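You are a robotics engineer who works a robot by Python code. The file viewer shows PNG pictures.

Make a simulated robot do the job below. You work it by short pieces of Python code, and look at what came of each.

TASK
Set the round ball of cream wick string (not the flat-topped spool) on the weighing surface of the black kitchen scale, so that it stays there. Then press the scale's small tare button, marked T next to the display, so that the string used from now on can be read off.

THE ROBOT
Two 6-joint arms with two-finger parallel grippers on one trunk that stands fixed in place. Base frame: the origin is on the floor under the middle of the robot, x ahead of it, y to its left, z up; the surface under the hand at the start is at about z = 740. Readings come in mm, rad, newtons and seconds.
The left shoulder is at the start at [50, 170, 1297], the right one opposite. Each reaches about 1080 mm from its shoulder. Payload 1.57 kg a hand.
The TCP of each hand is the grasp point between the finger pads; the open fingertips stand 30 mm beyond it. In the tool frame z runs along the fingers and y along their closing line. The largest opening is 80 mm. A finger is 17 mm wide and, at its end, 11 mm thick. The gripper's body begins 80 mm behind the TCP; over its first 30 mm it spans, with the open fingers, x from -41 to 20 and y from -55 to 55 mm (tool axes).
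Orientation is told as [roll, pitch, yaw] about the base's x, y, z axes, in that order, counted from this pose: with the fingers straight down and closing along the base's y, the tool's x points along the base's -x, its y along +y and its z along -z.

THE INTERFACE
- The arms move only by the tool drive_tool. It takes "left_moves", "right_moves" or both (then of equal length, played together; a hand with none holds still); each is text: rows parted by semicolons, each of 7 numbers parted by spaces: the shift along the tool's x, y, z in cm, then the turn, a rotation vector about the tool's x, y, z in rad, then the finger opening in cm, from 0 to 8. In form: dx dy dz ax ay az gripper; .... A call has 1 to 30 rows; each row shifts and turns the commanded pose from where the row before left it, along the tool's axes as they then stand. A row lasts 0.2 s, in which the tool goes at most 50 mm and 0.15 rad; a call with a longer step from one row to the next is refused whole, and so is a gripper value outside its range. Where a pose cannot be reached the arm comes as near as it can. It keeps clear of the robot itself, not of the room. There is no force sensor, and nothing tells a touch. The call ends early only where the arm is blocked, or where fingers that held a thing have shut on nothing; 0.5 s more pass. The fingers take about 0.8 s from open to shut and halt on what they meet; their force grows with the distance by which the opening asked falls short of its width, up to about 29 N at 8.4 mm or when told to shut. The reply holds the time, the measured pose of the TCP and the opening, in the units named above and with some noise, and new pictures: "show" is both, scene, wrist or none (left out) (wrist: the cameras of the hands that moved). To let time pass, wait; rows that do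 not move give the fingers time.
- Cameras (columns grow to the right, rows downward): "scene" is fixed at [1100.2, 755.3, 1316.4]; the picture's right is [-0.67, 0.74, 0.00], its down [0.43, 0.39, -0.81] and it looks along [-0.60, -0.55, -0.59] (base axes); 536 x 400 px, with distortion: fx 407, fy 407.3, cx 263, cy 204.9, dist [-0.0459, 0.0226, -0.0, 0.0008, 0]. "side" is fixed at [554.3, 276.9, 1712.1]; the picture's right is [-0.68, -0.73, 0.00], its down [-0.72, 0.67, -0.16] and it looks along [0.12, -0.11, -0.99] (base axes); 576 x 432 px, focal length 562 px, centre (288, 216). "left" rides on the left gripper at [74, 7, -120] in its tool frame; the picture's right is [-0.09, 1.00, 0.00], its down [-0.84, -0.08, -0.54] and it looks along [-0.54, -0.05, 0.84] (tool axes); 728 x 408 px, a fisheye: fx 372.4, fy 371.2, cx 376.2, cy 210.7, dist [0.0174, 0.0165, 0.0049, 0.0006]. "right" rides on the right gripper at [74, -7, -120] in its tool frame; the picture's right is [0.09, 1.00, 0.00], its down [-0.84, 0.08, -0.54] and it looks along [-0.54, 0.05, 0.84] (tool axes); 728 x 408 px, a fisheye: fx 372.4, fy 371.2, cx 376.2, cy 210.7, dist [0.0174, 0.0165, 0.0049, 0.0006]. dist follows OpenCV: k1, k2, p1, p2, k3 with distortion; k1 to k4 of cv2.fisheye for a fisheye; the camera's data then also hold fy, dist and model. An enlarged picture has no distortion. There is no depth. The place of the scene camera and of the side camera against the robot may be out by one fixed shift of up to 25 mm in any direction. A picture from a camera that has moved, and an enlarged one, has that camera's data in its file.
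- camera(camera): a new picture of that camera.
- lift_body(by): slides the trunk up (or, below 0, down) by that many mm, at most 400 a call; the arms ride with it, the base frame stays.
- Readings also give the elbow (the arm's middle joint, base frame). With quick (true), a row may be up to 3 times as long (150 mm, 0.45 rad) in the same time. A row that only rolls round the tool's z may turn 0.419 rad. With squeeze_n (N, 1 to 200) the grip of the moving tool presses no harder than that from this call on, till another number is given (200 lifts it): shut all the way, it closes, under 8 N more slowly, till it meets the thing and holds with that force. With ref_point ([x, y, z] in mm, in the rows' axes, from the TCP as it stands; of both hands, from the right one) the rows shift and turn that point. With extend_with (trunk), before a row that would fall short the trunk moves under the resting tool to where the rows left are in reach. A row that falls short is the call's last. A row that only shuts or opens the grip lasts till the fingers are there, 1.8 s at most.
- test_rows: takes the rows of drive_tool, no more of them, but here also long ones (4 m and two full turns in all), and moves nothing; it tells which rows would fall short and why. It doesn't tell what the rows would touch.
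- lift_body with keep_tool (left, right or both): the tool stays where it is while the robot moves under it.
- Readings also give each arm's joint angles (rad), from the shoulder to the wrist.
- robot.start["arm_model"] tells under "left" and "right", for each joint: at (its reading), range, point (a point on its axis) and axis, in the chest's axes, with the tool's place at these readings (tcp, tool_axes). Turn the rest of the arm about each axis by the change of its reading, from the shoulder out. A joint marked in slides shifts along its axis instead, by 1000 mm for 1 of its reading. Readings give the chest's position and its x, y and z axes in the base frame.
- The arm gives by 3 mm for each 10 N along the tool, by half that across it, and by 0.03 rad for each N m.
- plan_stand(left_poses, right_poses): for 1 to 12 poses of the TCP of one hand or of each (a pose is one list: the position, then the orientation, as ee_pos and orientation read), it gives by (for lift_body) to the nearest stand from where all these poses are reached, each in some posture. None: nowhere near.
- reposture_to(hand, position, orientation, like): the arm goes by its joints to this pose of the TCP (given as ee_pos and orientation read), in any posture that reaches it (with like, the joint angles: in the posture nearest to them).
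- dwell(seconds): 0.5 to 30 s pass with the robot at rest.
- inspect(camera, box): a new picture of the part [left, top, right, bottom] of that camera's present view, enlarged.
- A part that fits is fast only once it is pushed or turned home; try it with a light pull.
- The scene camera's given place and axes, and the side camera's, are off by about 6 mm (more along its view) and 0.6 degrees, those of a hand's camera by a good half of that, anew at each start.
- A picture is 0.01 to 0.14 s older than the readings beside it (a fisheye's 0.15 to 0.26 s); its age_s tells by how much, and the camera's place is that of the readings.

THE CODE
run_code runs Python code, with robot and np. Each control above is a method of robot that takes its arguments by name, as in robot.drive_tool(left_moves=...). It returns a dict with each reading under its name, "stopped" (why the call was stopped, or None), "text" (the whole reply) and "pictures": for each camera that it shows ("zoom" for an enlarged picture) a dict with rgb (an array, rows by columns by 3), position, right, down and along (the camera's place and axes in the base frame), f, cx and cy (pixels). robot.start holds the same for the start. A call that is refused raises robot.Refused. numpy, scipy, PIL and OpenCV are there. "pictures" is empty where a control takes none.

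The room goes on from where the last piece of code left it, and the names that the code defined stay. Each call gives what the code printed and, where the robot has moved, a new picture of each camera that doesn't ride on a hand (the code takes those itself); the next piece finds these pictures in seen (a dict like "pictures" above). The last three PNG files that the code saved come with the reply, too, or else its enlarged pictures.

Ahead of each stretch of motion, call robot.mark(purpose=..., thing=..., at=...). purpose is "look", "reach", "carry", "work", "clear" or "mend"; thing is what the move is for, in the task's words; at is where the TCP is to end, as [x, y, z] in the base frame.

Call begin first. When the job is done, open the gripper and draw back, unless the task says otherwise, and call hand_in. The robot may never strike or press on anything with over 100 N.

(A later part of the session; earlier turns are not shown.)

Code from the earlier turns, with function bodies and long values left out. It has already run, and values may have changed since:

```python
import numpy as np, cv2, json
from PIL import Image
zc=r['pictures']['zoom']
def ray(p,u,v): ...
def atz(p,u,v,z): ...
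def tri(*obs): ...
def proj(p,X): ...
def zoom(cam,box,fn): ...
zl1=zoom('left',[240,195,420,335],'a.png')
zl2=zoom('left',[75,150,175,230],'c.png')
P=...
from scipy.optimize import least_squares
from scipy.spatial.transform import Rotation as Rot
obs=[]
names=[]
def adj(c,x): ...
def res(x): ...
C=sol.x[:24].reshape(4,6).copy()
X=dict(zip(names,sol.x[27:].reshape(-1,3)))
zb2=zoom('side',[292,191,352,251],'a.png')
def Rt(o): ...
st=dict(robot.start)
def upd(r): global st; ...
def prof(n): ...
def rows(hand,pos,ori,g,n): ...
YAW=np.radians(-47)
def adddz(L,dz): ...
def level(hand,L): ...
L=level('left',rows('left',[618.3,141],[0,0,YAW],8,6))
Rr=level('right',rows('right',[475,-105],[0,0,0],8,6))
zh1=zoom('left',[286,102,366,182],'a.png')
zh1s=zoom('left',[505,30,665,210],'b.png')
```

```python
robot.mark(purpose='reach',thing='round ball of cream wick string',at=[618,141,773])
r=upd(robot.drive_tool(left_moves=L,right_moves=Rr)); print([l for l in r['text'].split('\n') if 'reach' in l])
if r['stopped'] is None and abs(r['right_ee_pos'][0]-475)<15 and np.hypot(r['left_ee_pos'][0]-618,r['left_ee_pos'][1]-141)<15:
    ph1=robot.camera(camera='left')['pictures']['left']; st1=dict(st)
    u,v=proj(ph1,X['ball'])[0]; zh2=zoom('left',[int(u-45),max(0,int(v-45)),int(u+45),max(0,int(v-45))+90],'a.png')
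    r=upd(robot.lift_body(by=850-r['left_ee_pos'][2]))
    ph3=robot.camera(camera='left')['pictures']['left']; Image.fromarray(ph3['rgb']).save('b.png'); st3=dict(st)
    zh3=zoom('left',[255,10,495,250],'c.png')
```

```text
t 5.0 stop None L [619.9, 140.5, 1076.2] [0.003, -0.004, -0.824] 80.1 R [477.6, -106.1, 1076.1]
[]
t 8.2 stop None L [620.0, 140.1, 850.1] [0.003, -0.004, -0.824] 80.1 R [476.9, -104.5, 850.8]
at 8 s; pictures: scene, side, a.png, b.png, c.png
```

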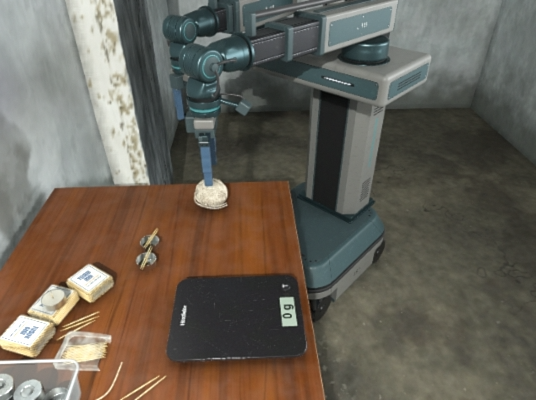

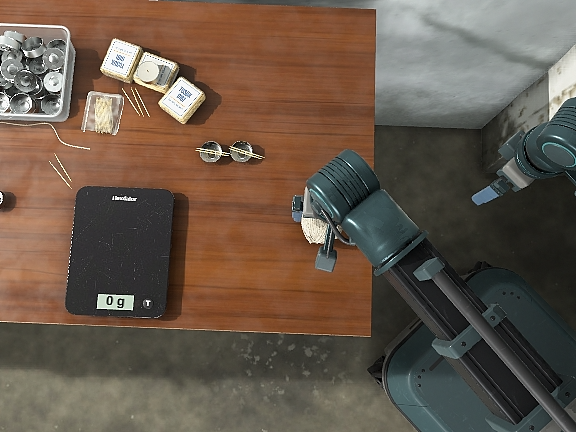

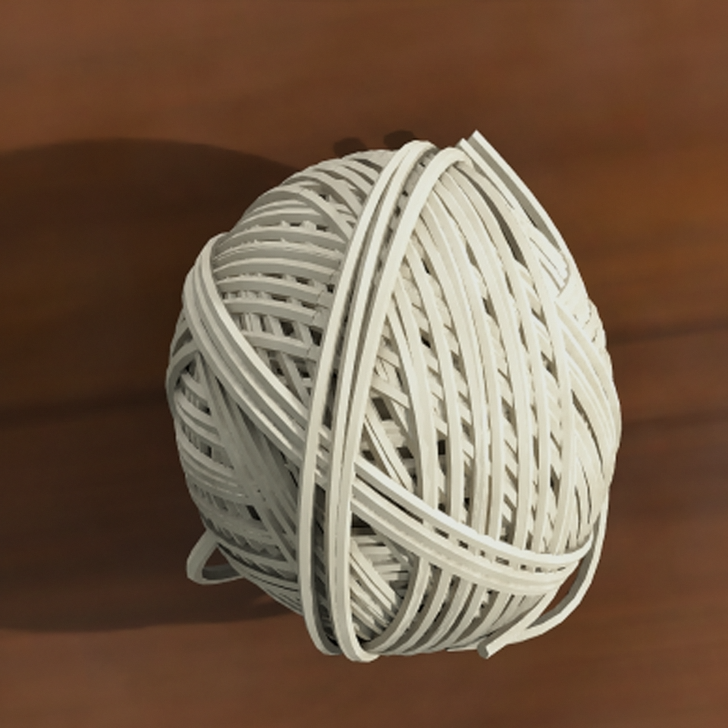

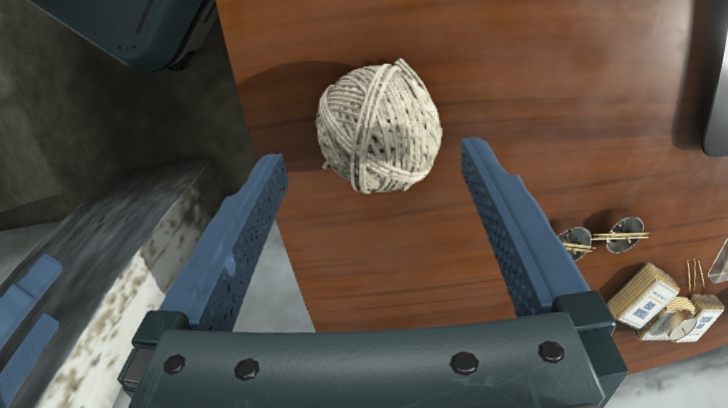

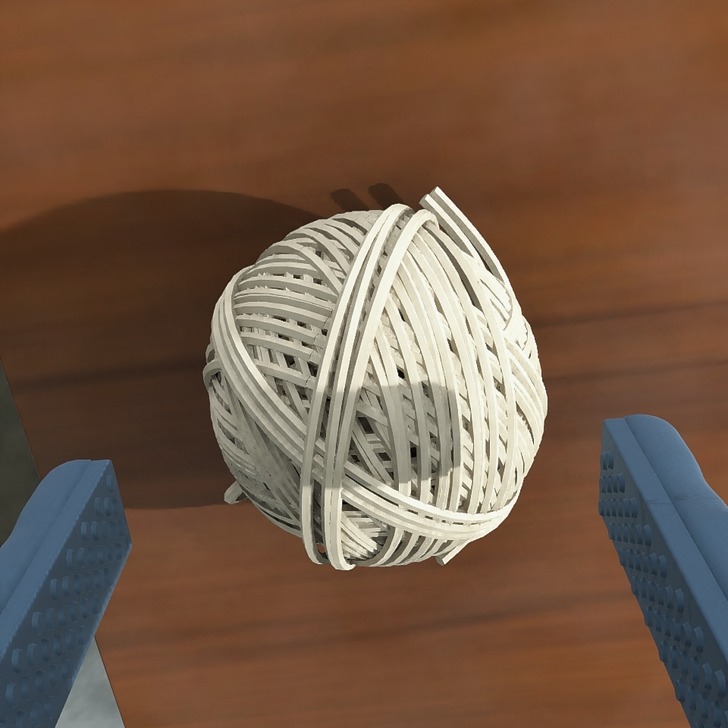

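```python
def tool(Xw,s=None):
    s=s or st; return Rt(s['left_orientation']).T@(np.array(Xw)-s['left_ee_pos'])
for uv in [(112,460),(132,543),(603,420),(599,510)]: print('tip',tool(atz(zh3,*uv,820.1)))
for uv in [(204,375),(548,405),(385,207),(385,567)]: print('ball',tool(atz(zh3,*uv,775)))
for uv in [(166,385),(621,425),(385,148),(400,657)]: print('ball far',tool(atz(zh2,*uv,775)))
x,e=tri((zh3,377,388),(zh2,393,402),(zh1,366,377),(zl2,367,378)); print(x,e,tool(x))
print('end',tri((zh3,437,188),(zh2,476,132),(zh1,494,144),(zl2,523,296)))
print('end2',tri((zh3,441,561),(zh2,484,652),(zh1,415,605)))
for k,uv in dict(T=(245,216),TR=(291,259),BR=(320,190),BL=(473,209),TL=(440,276),H=(198,637),pick1=(360,669)).items(): print(k,tri((zh1s,*uv),(zl1,*P[k][2])))
z=zoom('scene',[165,125,255,225],'a.png')
```

```text
tip [ 12.378 -41.838  29.825]
tip [ -3.177 -42.028  29.887]
tip [11.736 38.191 30.068]
tip [-4.434 38.085 30.132]
ball [ 10.282 -33.337  74.96 ]
ball [-2.753 36.319 75.221]
ball [38.801  5.988 74.964]
ball [-38.139  -0.521  75.252]
ball far [  5.85  -32.069  74.981]
ball far [-6.735 38.209 75.243]
ball far [35.222  4.92  74.975]
ball far [-39.139   0.431  75.259]
[620.5 140.8 765.8] [0.7, 3.0, 1.5, 2.2] [ 0.511  0.59  84.301]
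end (array([609.4, 177.3, 740.7]), [0.4, 3.0, 1.7, 1.7])
end2 (array([657.7, 118.6, 766.8]), [1.2, 1.8, 2.4])
T (array([715.7, 446.6, 761.1]), [0.2, 0.2])
TR (array([743.2, 456. , 755.9]), [0.5, 0.5])
BR (array([725.9, 472.9, 757. ]), [0.3, 0.3])
BL (array([768. , 514.9, 757.8]), [0.3, 0.3])
TL (array([785.3, 498.4, 756.8]), [0.5, 0.5])
H (array([879.5, 361.4, 756.8]), [0.8, 0.8])
pick1 (array([961. , 419. , 739.9]), [1.0, 1.0])
at 8 s; pictures: a.png
```

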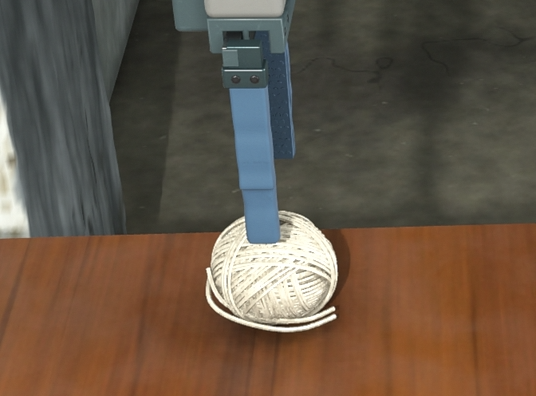

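```python
def adjc(c,x):
    B=np.stack([c['right'],c['down'],c['along']],1); d=dict(c); d['position']=c['position']+B@x[:3]
    B2=B@Rot.from_rotvec(x[3:6]).as_matrix(); d['right'],d['down'],d['along']=B2.T
    return d
O=[(names[i],ci,c,q,w) for i,ci,c,q,w in obs]
for k,uv in dict(T=(245,216),TR=(291,259),BR=(320,190),BL=(473,209),TL=(440,276),H=(198,637),pick1=(360,669)).items(): O.append((k,2,zh1s,uv,1.))
O+=[('ball',2,zh3,(377,388),6),('ball',2,zh2,(393,402),7),('ball',2,zh1,(366,377),7),('end',2,zh3,(437,188),3),('end',2,zh2,(476,132),4),('end',2,zh1,(494,144),4),
('end2',2,zh3,(441,561),2),('end2',2,zh2,(484,652),2),('end2',2,zh1,(415,605),2),('end2',0,zb2,(255,58),2),('end2',1,zc,(201,189),1.5)]
tips=[((112,460),(8,-40,30)),((132,543),(-8,-40,30)),((603,420),(8,40,30)),((599,510),(-8,40,30))]
Wd=lambda t,s: np.array(s['left_ee_pos'])+Rt(s['left_orientation'])@np.array(t,float)
K_=[(2,zh3,uv,Wd(t,st3),3.) for uv,t in tips]+[(1,z,(263.5,243),Wd((0,50,30),st3),2.5)]
def BA():
    global C2,X2
    nm=sorted({o[0] for o in O}); key=lambda c:tuple(np.round(c['position'],0))
    views=sorted({key(o[2]) for o in O if o[1]==2})
    X0=np.array([tri(*[(c,*q) for (k,ci,c,q,w) in O if k==j])[0] for j in nm]); nv=len(views)
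    def res(x):
        C=x[:24].reshape(4,6); V=x[24:24+3*nv].reshape(-1,3); Xp=x[24+3*nv:].reshape(-1,3)
        r=[C[:2,:3].ravel()/12,C[:2,3:].ravel()/0.007,C[2:,:3].ravel()/2.5,C[2:,3:].ravel()/0.004,V.ravel()/0.001]
        for k,ci,c,q,w in O:
            a=C[ci].copy()
            if ci==2: a[3:]+=V[views.index(key(c))]
            r.append((proj(adjc(c,a),Xp[nm.index(k)])[0]-q)/w)
        for ci,c,q,Xw,w in K_: r.append((proj(adjc(c,C[ci]),Xw)[0]-q)/w)
        return np.concatenate(r)
    sol=least_squares(res,np.concatenate([np.zeros(24+3*nv),X0.ravel()]),x_scale='jac')
    C2=sol.x[:24].reshape(4,6); X2=dict(zip(nm,sol.x[24+3*nv:].reshape(-1,3))); print(C2,sol.cost,sol.x[24:24+3*nv])
    for k in X2: print(k,X2[k].round(1))
BA()
zz=adjc(zh3,C2[2])
for uv,_ in tips: print('tip',tool(atz(zz,*uv,820.1)))
for uv in [(204,375),(548,405),(385,207),(385,567)]: print('ball',tool(atz(zz,*uv,X2['ball'][2])))
print(tool(X2['ball']))
```

```text
[[-7.763 -0.081  2.943 -0.001  0.002 -0.007]
 [-9.483 13.63  -8.61  -0.01  -0.006  0.002]
 [ 2.928  3.407  0.024 -0.    -0.003 -0.005]
 [-1.566  1.109  6.583 -0.001 -0.007  0.001]] 56.33273159557551 [ 0.    -0.    -0.001 -0.003  0.001  0.001  0.    -0.    -0.     0.003
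 -0.001 -0.001]
BL [774.  515.2 755.3]
BR [731.1 472.6 755.3]
H [886.4 360.9 755.7]
T [721.9 446.4 757.8]
TL [790.8 498.4 755.2]
TR [748.3 455.6 755.2]
ball [623.9 139.1 768.7]
corner [427.9 209.2 734.7]
corner2 [ 850.4 -212.9  735.5]
end [612.3 176.3 744.4]
end2 [658.5 119.7 775.9]
pick1 [968.9 419.  737.8]
tip [  8.251 -40.585  29.846]
tip [ -7.523 -40.735  29.908]
tip [ 8.016 40.474 30.09 ]
tip [-8.331 40.409 30.155]
ball [  4.315 -33.386  81.247]
ball [-8.913 39.215 81.518]
ball [34.205  7.539 81.25 ]
ball [-45.962   0.972  81.551]
[-3.092  1.954 81.383]
at 8 s; pictures: none, as the robot has not moved
```

```python
tg=Wd([-3,3.1,0],st); print(tg)
L=level('left',rows('left',tg[:2],[0,0,-0.824],8,2))
robot.mark(purpose='reach',thing='round ball of cream wick string',at=[float(tg[0]),float(tg[1]),780])
r=upd(robot.drive_tool(left_moves=L))
zh4=zoom('left',[255,10,495,250],'a.png'); st4=dict(st)
e=tool(tg);print(e)
if abs(e[1])<1.3:
    r=upd(robot.lift_body(by=780-st['left_ee_pos'][2]))
    zh5=zoom('left',[235,50,515,330],'b.png'); st5=dict(st)
    z5=zoom('scene',[165,135,255,225],'c.png')
```

```text
[624.313 140.004 850.121]
left dz ok [np.float64(-2.5)] [np.float64(3.0)]
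t 8.9 stop None L [625.2, 140.7, 849.8] [0.006, 0.006, -0.825] 80.1 R [476.5, -104.3, 850.7]
[ 0.093 -1.122 -0.327]
t 10.3 stop None L [623.9, 140.7, 780.1] [0.006, 0.006, -0.825] 80.1 R [476.9, -105.3, 780.4]
at 10 s; pictures: scene, side, a.png, b.png, c.png
```

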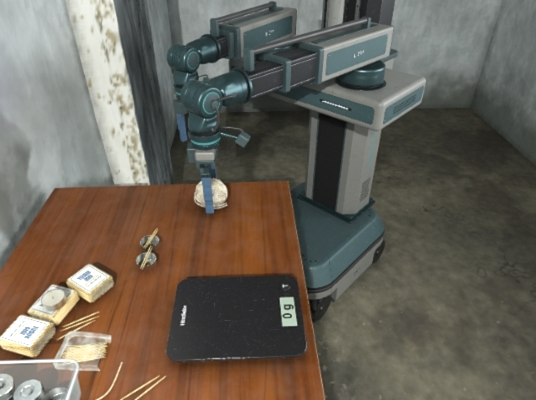

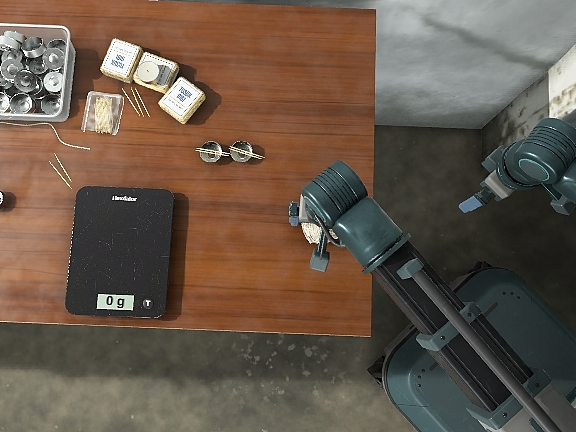

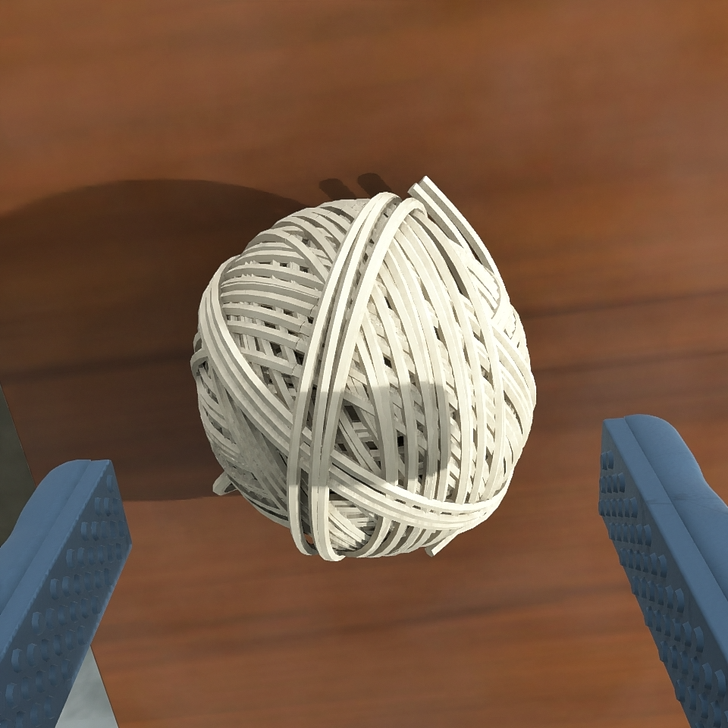

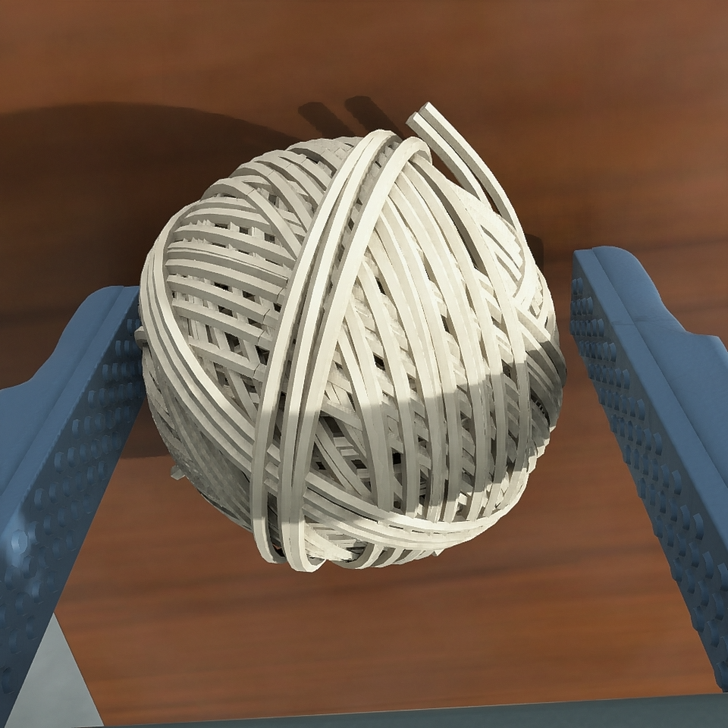

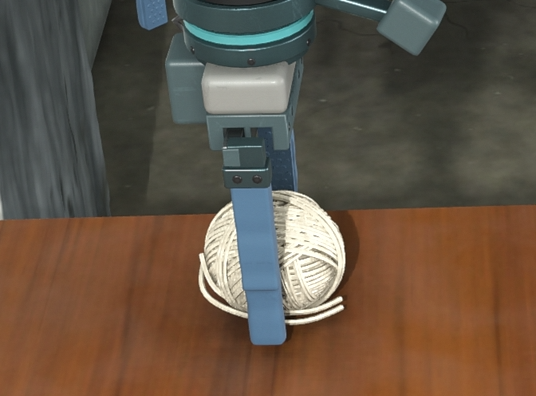

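```python
r=upd(robot.drive_tool(left_moves='0 0 0 0 0 0 0',squeeze_n=14)); print(r['text'])
zh6=zoom('left',[235,50,515,330],'b.png'); st6=dict(st)
z6=zoom('scene',[165,135,255,225],'c.png')
```

```text
t 12.0 stop None L [623.4, 140.8, 780.1] [0.004, 0.005, -0.825] 60.3 R [477.0, -105.2, 780.4]
time_s: 12.0
left_ee_pos: [623.4, 140.8, 780.1]
left_orientation: [0.004, 0.005, -0.825]
left_finger_gap: 60.3
left_joint angles: [-0.052, 0.0, 0.086, 0.087, -0.003, -1.573, -0.773]
left_elbow: [523.3, 145.0, 1001.1]
right_ee_pos: [477.0, -105.2, 780.4]
right_orientation: [0.0, 0.001, -0.001]
right_finger_gap: 79.9
right_joint angles: [-0.152, 0.0, 0.002, 0.03, -0.002, -1.573, 0.152]
right_elbow: [378.8, -119.6, 1002.0]
left joints allow a turn about the tool's z of: [2.094, -3.665]
trunk travel left (down, up): [-506.0, 464.0]
chest position: [0.6, 0.3, 1001.4]
chest axes: [[1.0, 0.0, -0.001], [0.0, 1.0, -0.0001], [0.001, 0.0001, 1.0]]
at 12 s; pictures: scene, side, b.png, c.png
```

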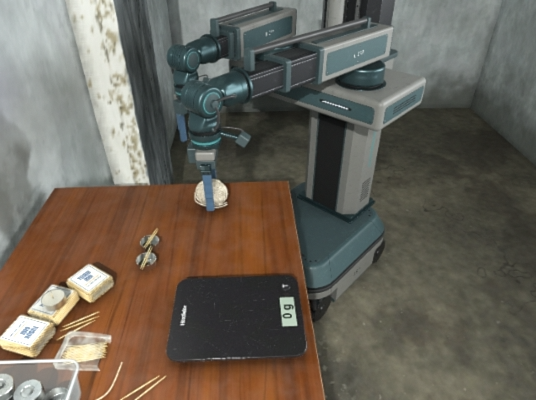

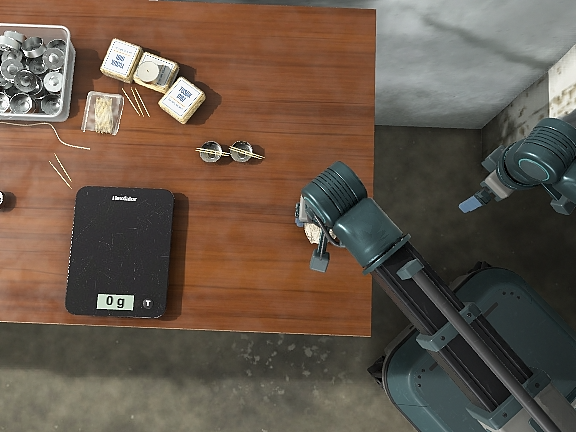

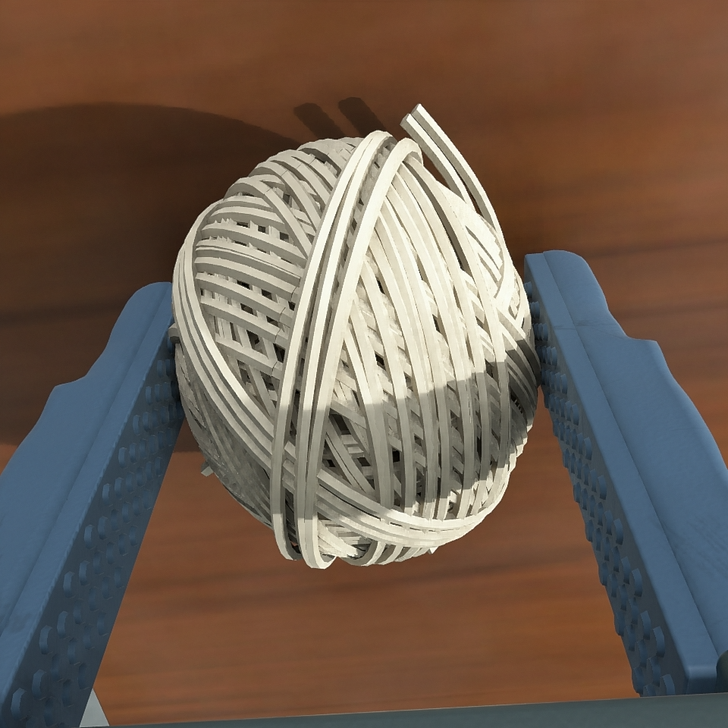

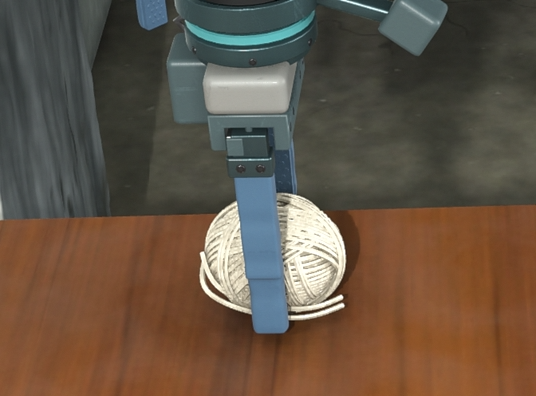

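```python
robot.mark(purpose='carry',thing='round ball of cream wick string',at=[827,411,800])
r=upd(robot.lift_body(by=70))
assert r['left_finger_gap']>50
L=level('left',rows('left',[827,411],[0.002,0.003,-0.825],0,12))
r=upd(robot.drive_tool(left_moves=L)); print([l for l in r['text'].split('\n') if 'reach' in l])
ph7=robot.camera(camera='left')['pictures']['left']; Image.fromarray(ph7['rgb']).save('a.png'); st7=dict(st)
z7=zoom('scene',[150,215,330,375],'b.png')
zh7=zoom('left',[220,0,480,160],'c.png')
```

```text
t 13.4 stop None L [625.2, 141.8, 849.9] [-0.004, 0.007, -0.825] 51.4 R [477.7, -105.6, 849.3]
left dz ok [np.float64(-1.5)] [np.float64(1.0)]
t 16.3 stop None L [825.6, 410.6, 848.5] [0.006, 0.0, -0.824] 49.7 R [477.6, -105.3, 849.3]
[]
at 16 s; pictures: scene, side, a.png, b.png, c.png
```

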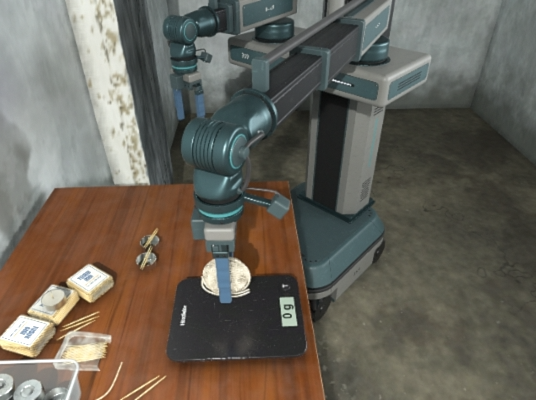

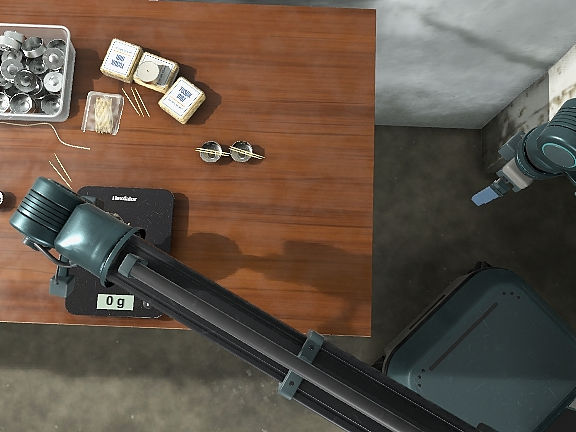

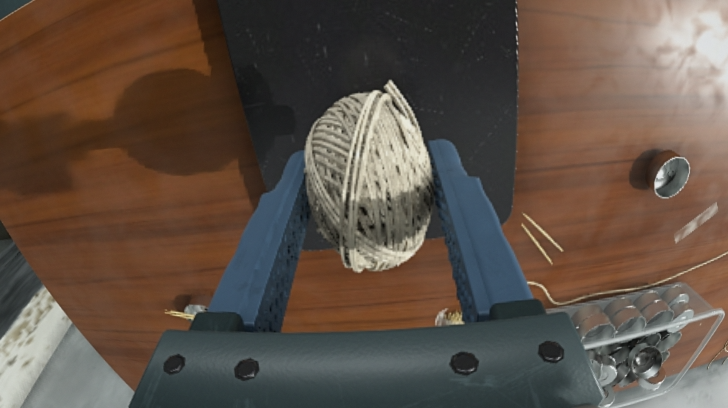

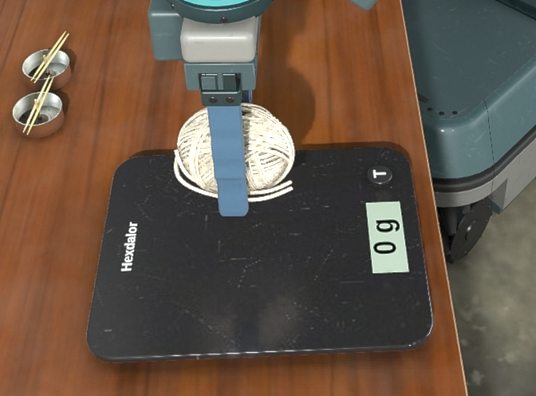

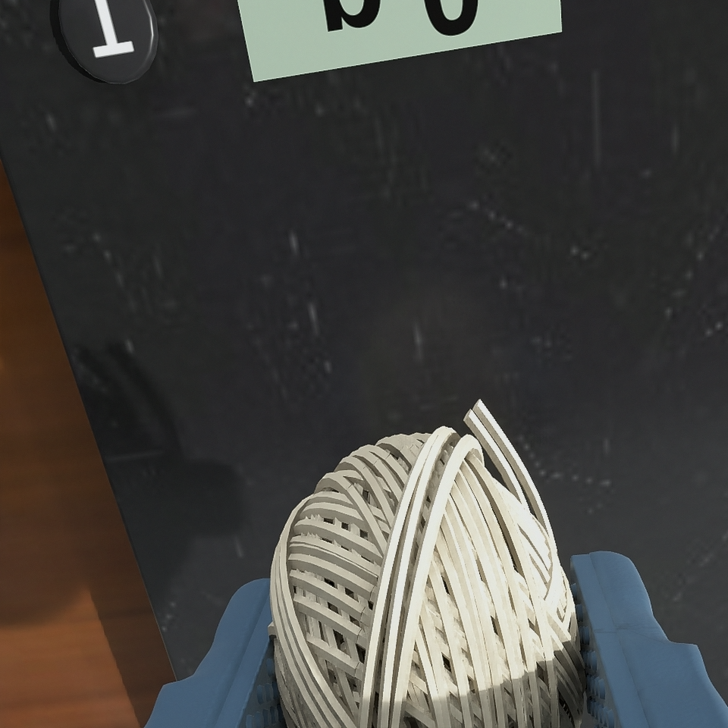

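```python
zh7b=zoom('left',[500,195,590,285],'c.png')
r=upd(robot.lift_body(by=799.5-st['left_ee_pos'][2]))
zh8=zoom('left',[235,50,515,330],'a.png'); st8=dict(st)
z8=zoom('scene',[150,215,330,375],'b.png')
```

```text
t 17.4 stop None L [825.5, 409.8, 800.3] [0.006, -0.002, -0.824] 49.7 R [477.7, -106.3, 801.0]
at 17 s; pictures: scene, side, c.png, a.png, b.png
```

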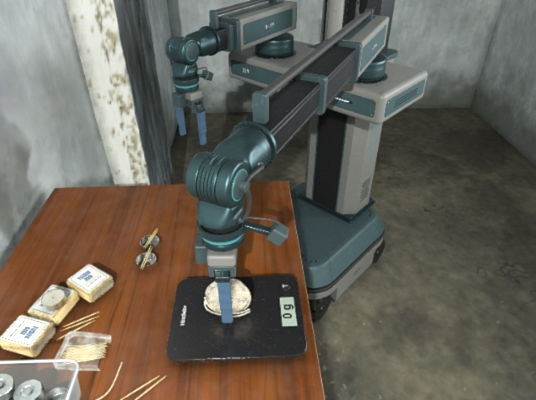

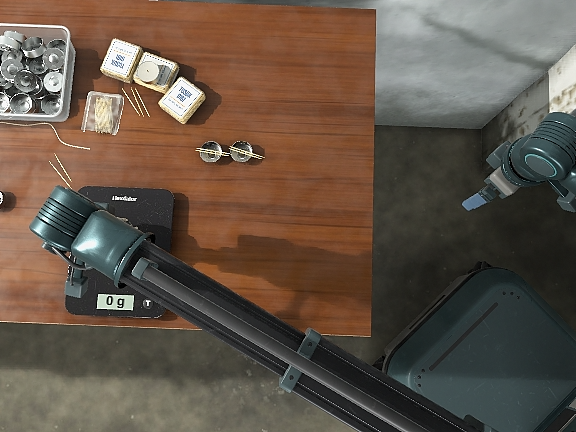

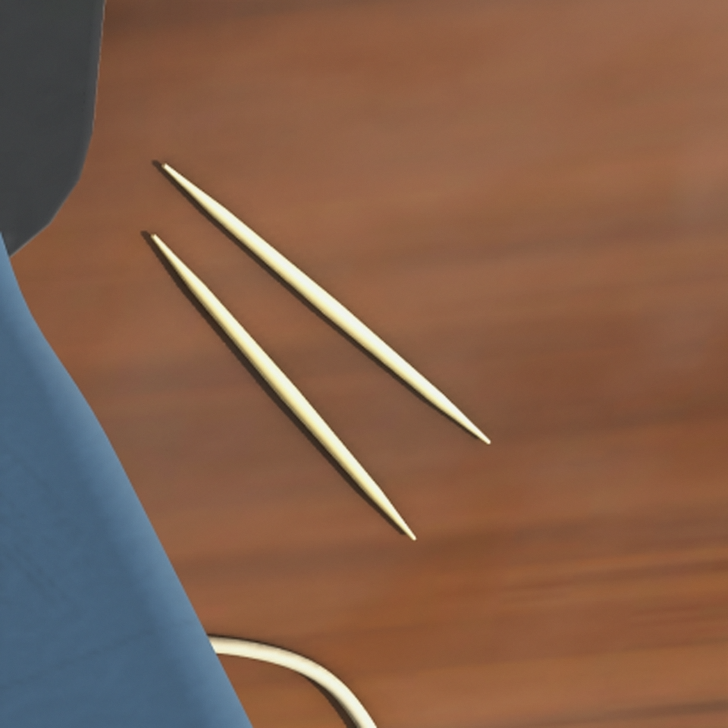

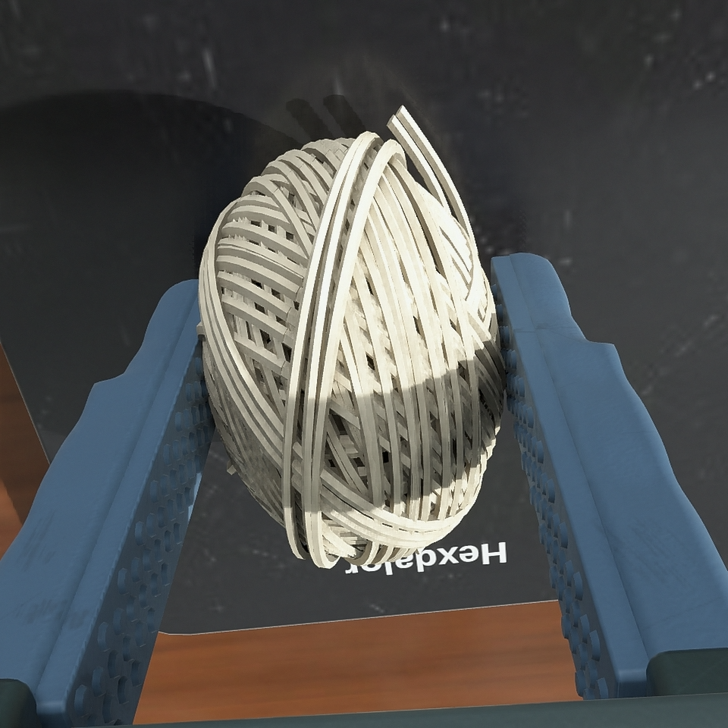

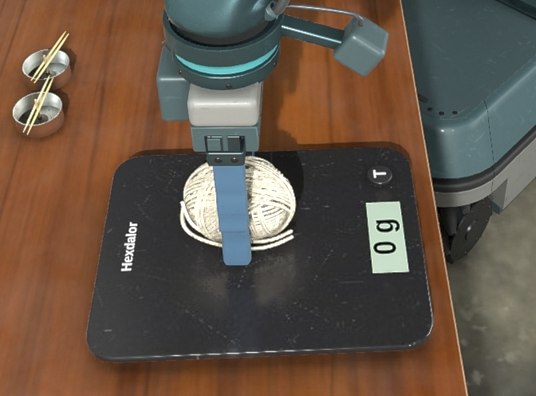

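```python
robot.mark(purpose='clear',thing='round ball of cream wick string',at=[826,410,875])
r=upd(robot.drive_tool(left_moves='0 0 0 0 0 0 8'))
zh9=zoom('left',[235,50,515,330],'a.png'); st9=dict(st)
z9=zoom('scene',[150,215,330,375],'b.png')
```

```text
t 18.6 stop None L [825.6, 410.3, 800.3] [0.005, -0.001, -0.827] 79.5 R [477.8, -106.3, 801.0]
at 19 s; pictures: scene, side, a.png, b.png
```

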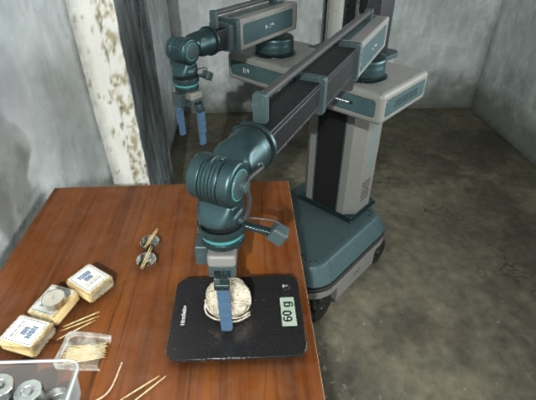

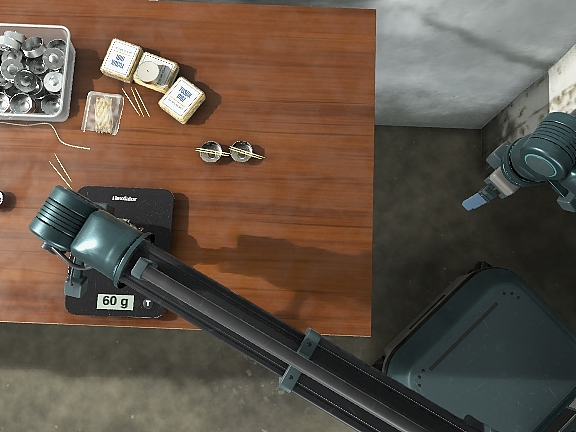

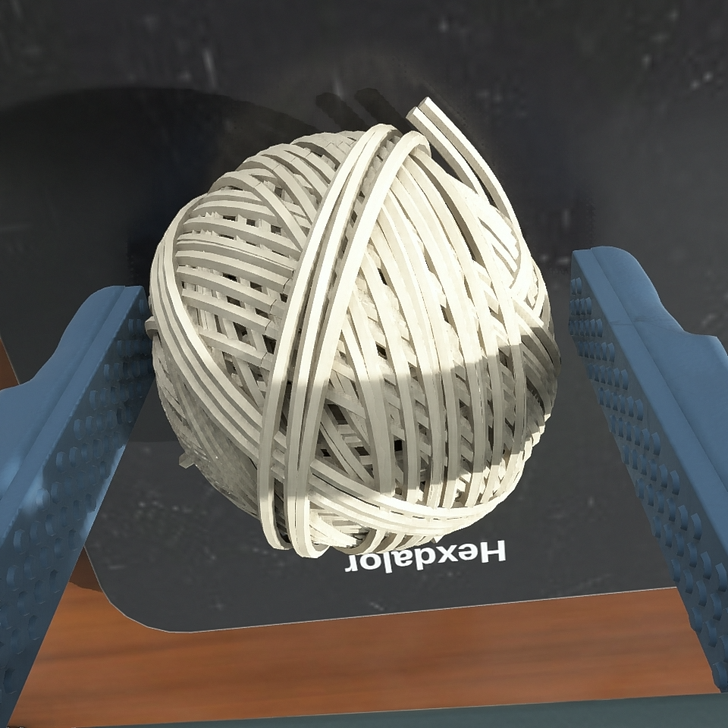

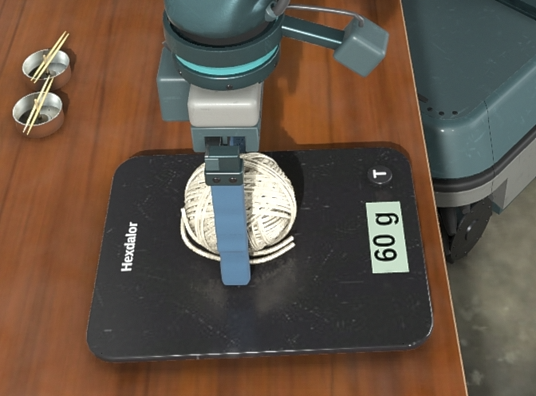

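```python
robot.mark(purpose='clear',thing='round ball of cream wick string',at=[826,410,870])
r=upd(robot.lift_body(by=70)); st10=dict(st)
zh10=zoom('left',[220,0,480,120],'a.png')
z10=zoom('scene',[150,215,330,375],'b.png')
O+=[('TR',2,zh7,(254,82),1.),('TL',2,zh7,(562,32),1.),('pick1',2,zh7b,(164,165),2.),('H',2,zh9,(426,557),1.5)]
K_+=[(1,z5,(268,345),Wd((0,50,30),st5),2.5),(1,z7,(234,216),Wd((0,35,30),st7),1.5),(1,z8,(238,265),Wd((0,35,30),st8),1.5),(1,z9,(236,285),Wd((0,50,30),st9),1.5)]
BA()
```

```text
t 20.0 stop None L [826.4, 409.6, 870.7] [0.005, -0.001, -0.827] 79.5 R [476.7, -104.5, 871.2]
[[-8.918 -0.48   3.481 -0.002  0.004 -0.006]
 [-8.268 12.637 -5.688 -0.009 -0.006  0.004]
 [ 2.957  3.602 -1.104 -0.    -0.005 -0.005]
 [-0.981  0.868  6.04  -0.    -0.007  0.002]] 66.16356201010171 [ 0.    -0.001 -0.001 -0.004  0.001  0.001  0.    -0.001 -0.     0.003
 -0.001 -0.001  0.     0.001  0.     0.    -0.001  0.   ]
BL [772.8 514.4 757. ]
BR [730.1 472.  757. ]
H [885.  360.4 757.6]
T [720.9 445.8 759.5]
TL [789.7 497.5 756.9]
TR [747.2 455.  756.9]
ball [622.8 139.4 771. ]
corner [427.2 209.2 736.5]
corner2 [ 848.3 -210.7  738.8]
end [611.4 176.5 746.7]
end2 [657.4 120.1 777.9]
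pick1 [966.7 418.1 739.6]
at 20 s; pictures: scene, side, a.png, b.png
```

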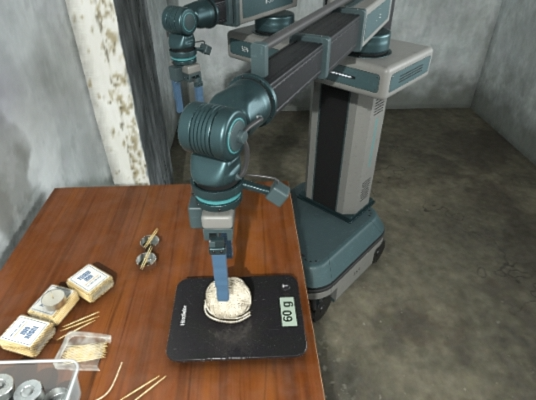

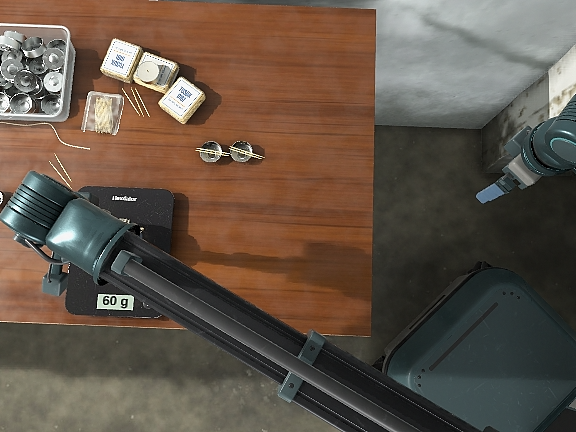

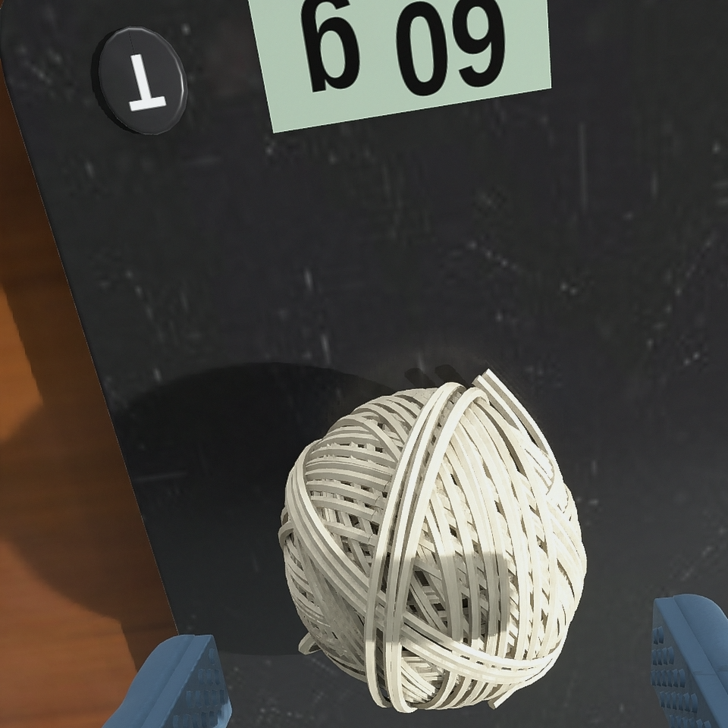

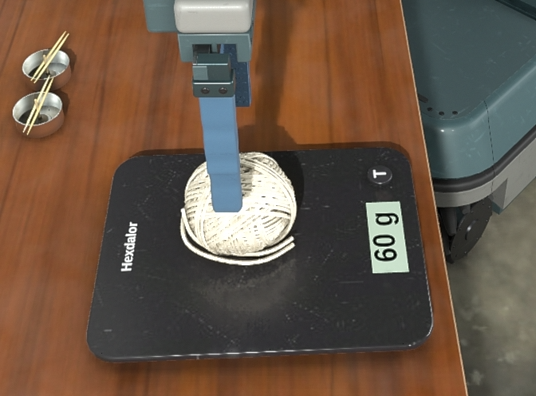

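```python
O+=[('TR',2,zh10,(273,132),1.),('TL',2,zh10,(551,88),1.),('T',2,zh10,(143,82),1.5)]
BA(); T=X2['T']
L=level('left',rows('left',T[:2],[0,0,-0.825],0,7))
robot.mark(purpose='reach',thing="scale's tare button marked T",at=[float(T[0]),float(T[1]),float(T[2]+40)])
r=upd(robot.drive_tool(left_moves=L)); print([l for l in r['text'].split('\n') if 'reach' in l]); st11=dict(st)
zh11=zoom('left',[300,30,450,180],'a.png')
if np.hypot(*(np.array(st['left_ee_pos'])-T)[:2])<8:
    r=upd(robot.lift_body(by=T[2]+30+11-st['left_ee_pos'][2])); st12=dict(st)
    zh12=zoom('left',[300,70,450,220],'b.png')
    z12=zoom('scene',[245,250,335,330],'c.png')
```

```text
[[-8.999 -1.002  2.227 -0.003  0.004 -0.007]
 [-6.734 12.333 -6.503 -0.01  -0.008  0.006]
 [ 2.821  3.696 -1.575 -0.001 -0.004 -0.006]
 [-0.793  1.043  6.373 -0.001 -0.006  0.001]] 92.60008008817229 [ 0.    -0.    -0.    -0.004  0.001  0.002 -0.    -0.    -0.     0.003
 -0.001 -0.001  0.001  0.003  0.002  0.    -0.     0.    -0.001 -0.004
 -0.003]
BL [773.3 515.  756.9]
BR [730.5 472.5 756.9]
H [885.4 360.8 757.9]
T [721.7 446.5 759. ]
TL [790.2 498.1 756.9]
TR [747.6 455.6 756.8]
ball [623.2 139.4 770.9]
corner [427.4 209.3 736.3]
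corner2 [ 849.  -209.7  739.5]
end [611.6 176.5 746.5]
end2 [657.7 120.1 778. ]
pick1 [967.3 418.7 740. ]
left dz ok [np.float64(-2.0)] [np.float64(1.0)]
t 21.9 stop None L [721.0, 446.5, 870.7] [0.002, 0.004, -0.827] 40.6 R [476.8, -104.6, 871.4]
[]
t 23.7 stop None L [721.4, 446.8, 801.1] [0.006, 0.002, -0.826] 0.0 R [477.7, -103.8, 802.0]
at 24 s; pictures: scene, side, a.png, b.png, c.png
```

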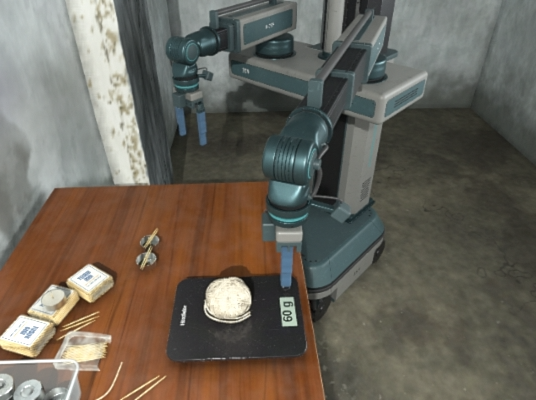

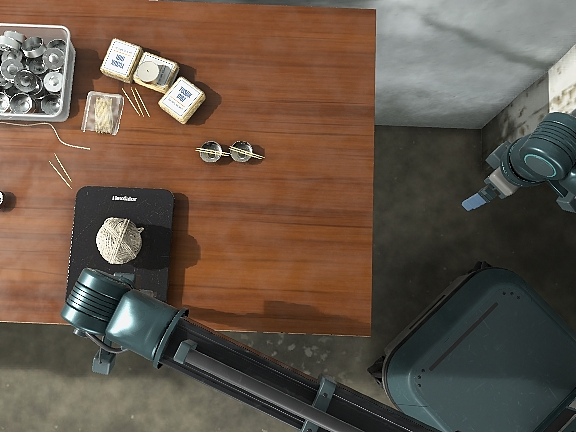

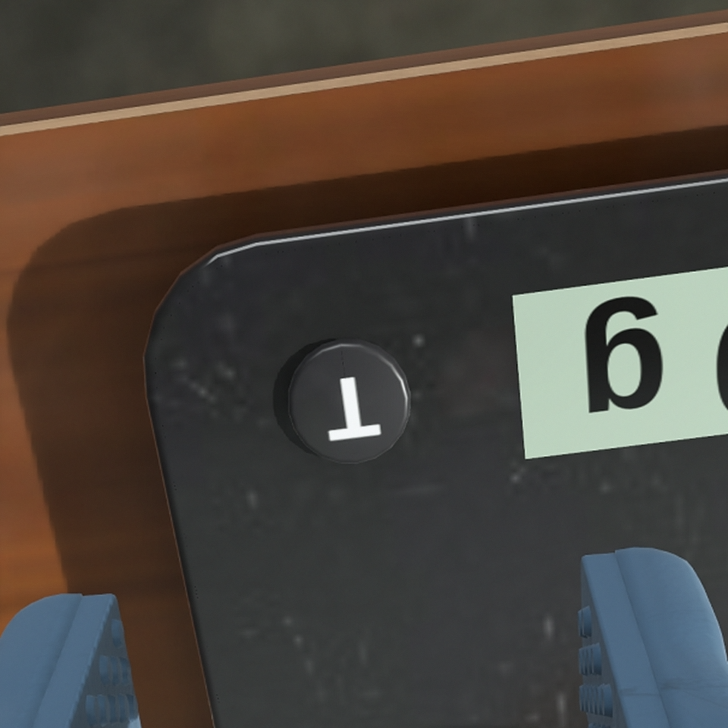

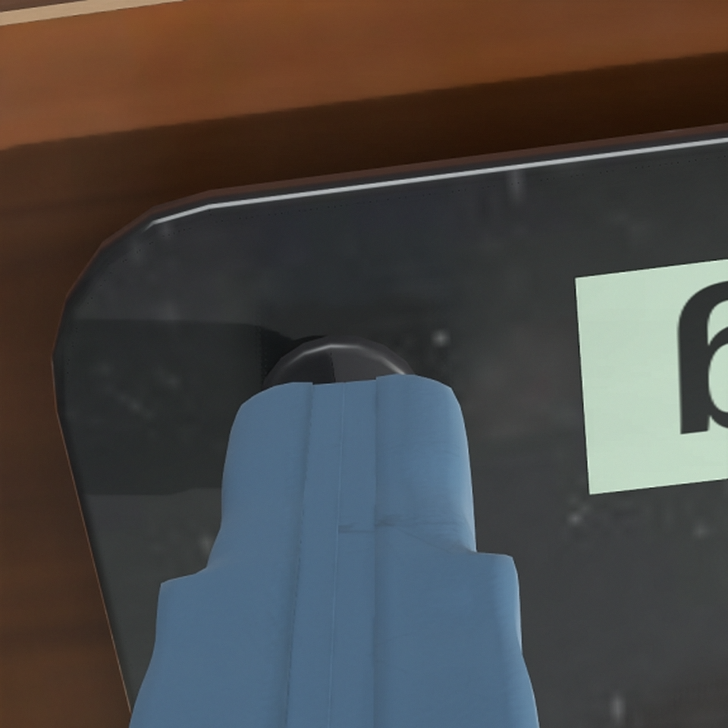

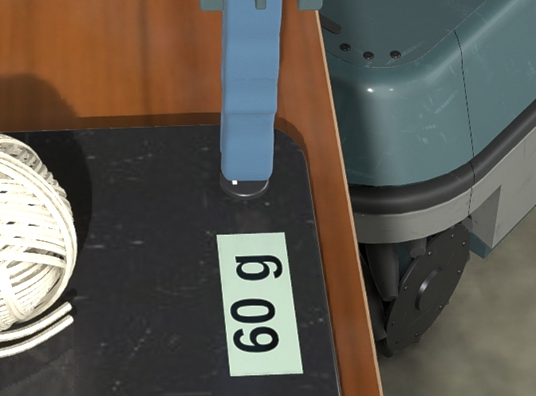

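```python
robot.mark(purpose='work',thing="scale's tare button marked T",at=[721.4,446.8,789.3])
r=upd(robot.lift_body(by=-11.8))
zh13=zoom('left',[300,70,450,220],'b.png')
z13=zoom('scene',[245,250,335,330],'c.png')
```

```text
t 24.4 stop None L [720.6, 447.3, 789.3] [0.006, 0.0, -0.826] 0.0 R [475.4, -104.9, 788.9]
at 24 s; pictures: scene, side, b.png, c.png
```

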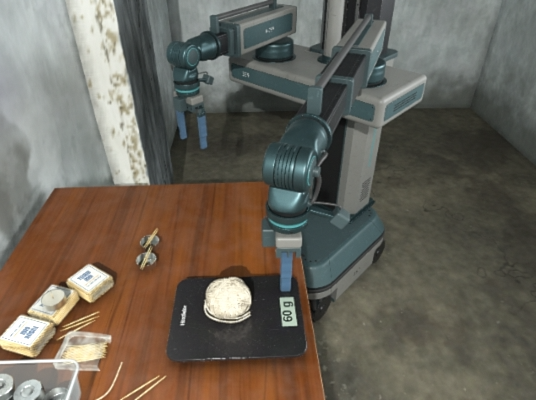

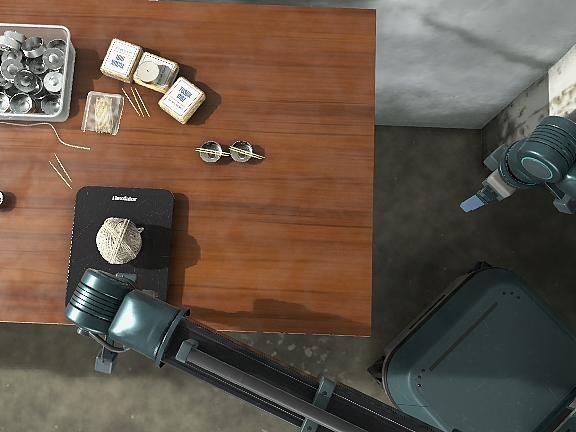

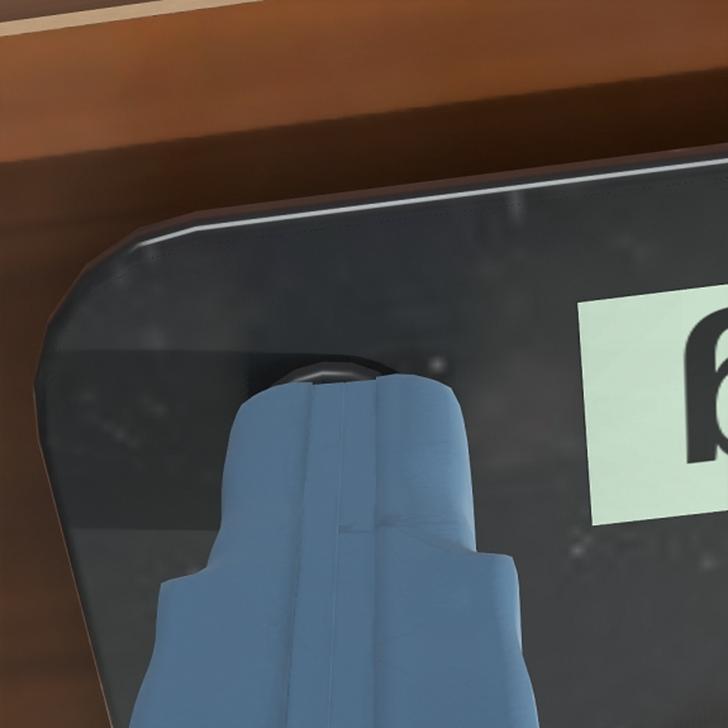

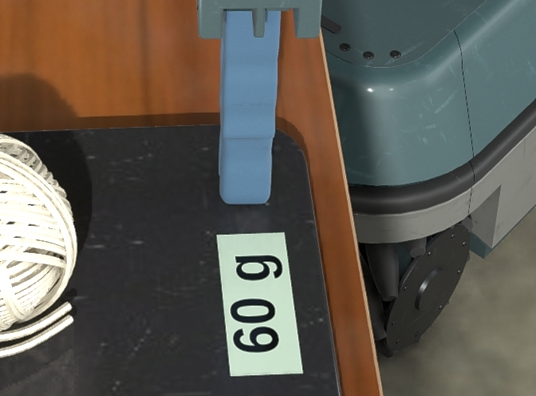

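```python
print(r['text'])
r=upd(robot.dwell(seconds=0.5))
zh14=zoom('left',[300,70,450,220],'b.png')
z14=zoom('scene',[245,250,335,330],'c.png')
```

```text
time_s: 24.4
left_ee_pos: [720.6, 447.3, 789.3]
left_orientation: [0.006, 0.0, -0.826]
left_finger_gap: 0.0
left_joint angles: [0.391, 0.0, 0.162, 0.162, -0.002, -1.566, -1.216]
left_elbow: [626.7, 408.1, 1009.5]
right_ee_pos: [475.4, -104.9, 788.9]
right_orientation: [0.0, 0.001, -0.001]
right_finger_gap: 79.9
right_joint angles: [-0.152, 0.0, 0.002, 0.03, 0.0, -1.573, 0.152]
right_elbow: [376.4, -119.0, 1008.1]
trunk travel left (down, up): [-515.0, 455.0]
chest position: [1.8, 0.6, 1008.6]
chest axes: [[1.0, -0.0001, -0.0006], [0.0001, 1.0, 0.0], [0.0006, 0.0, 1.0]]
t 24.9 stop None L [720.6, 447.3, 789.3] [0.006, 0.0, -0.826] 0.0 R [475.7, -104.6, 789.0]
at 25 s; pictures: scene, side, b.png, c.png
```

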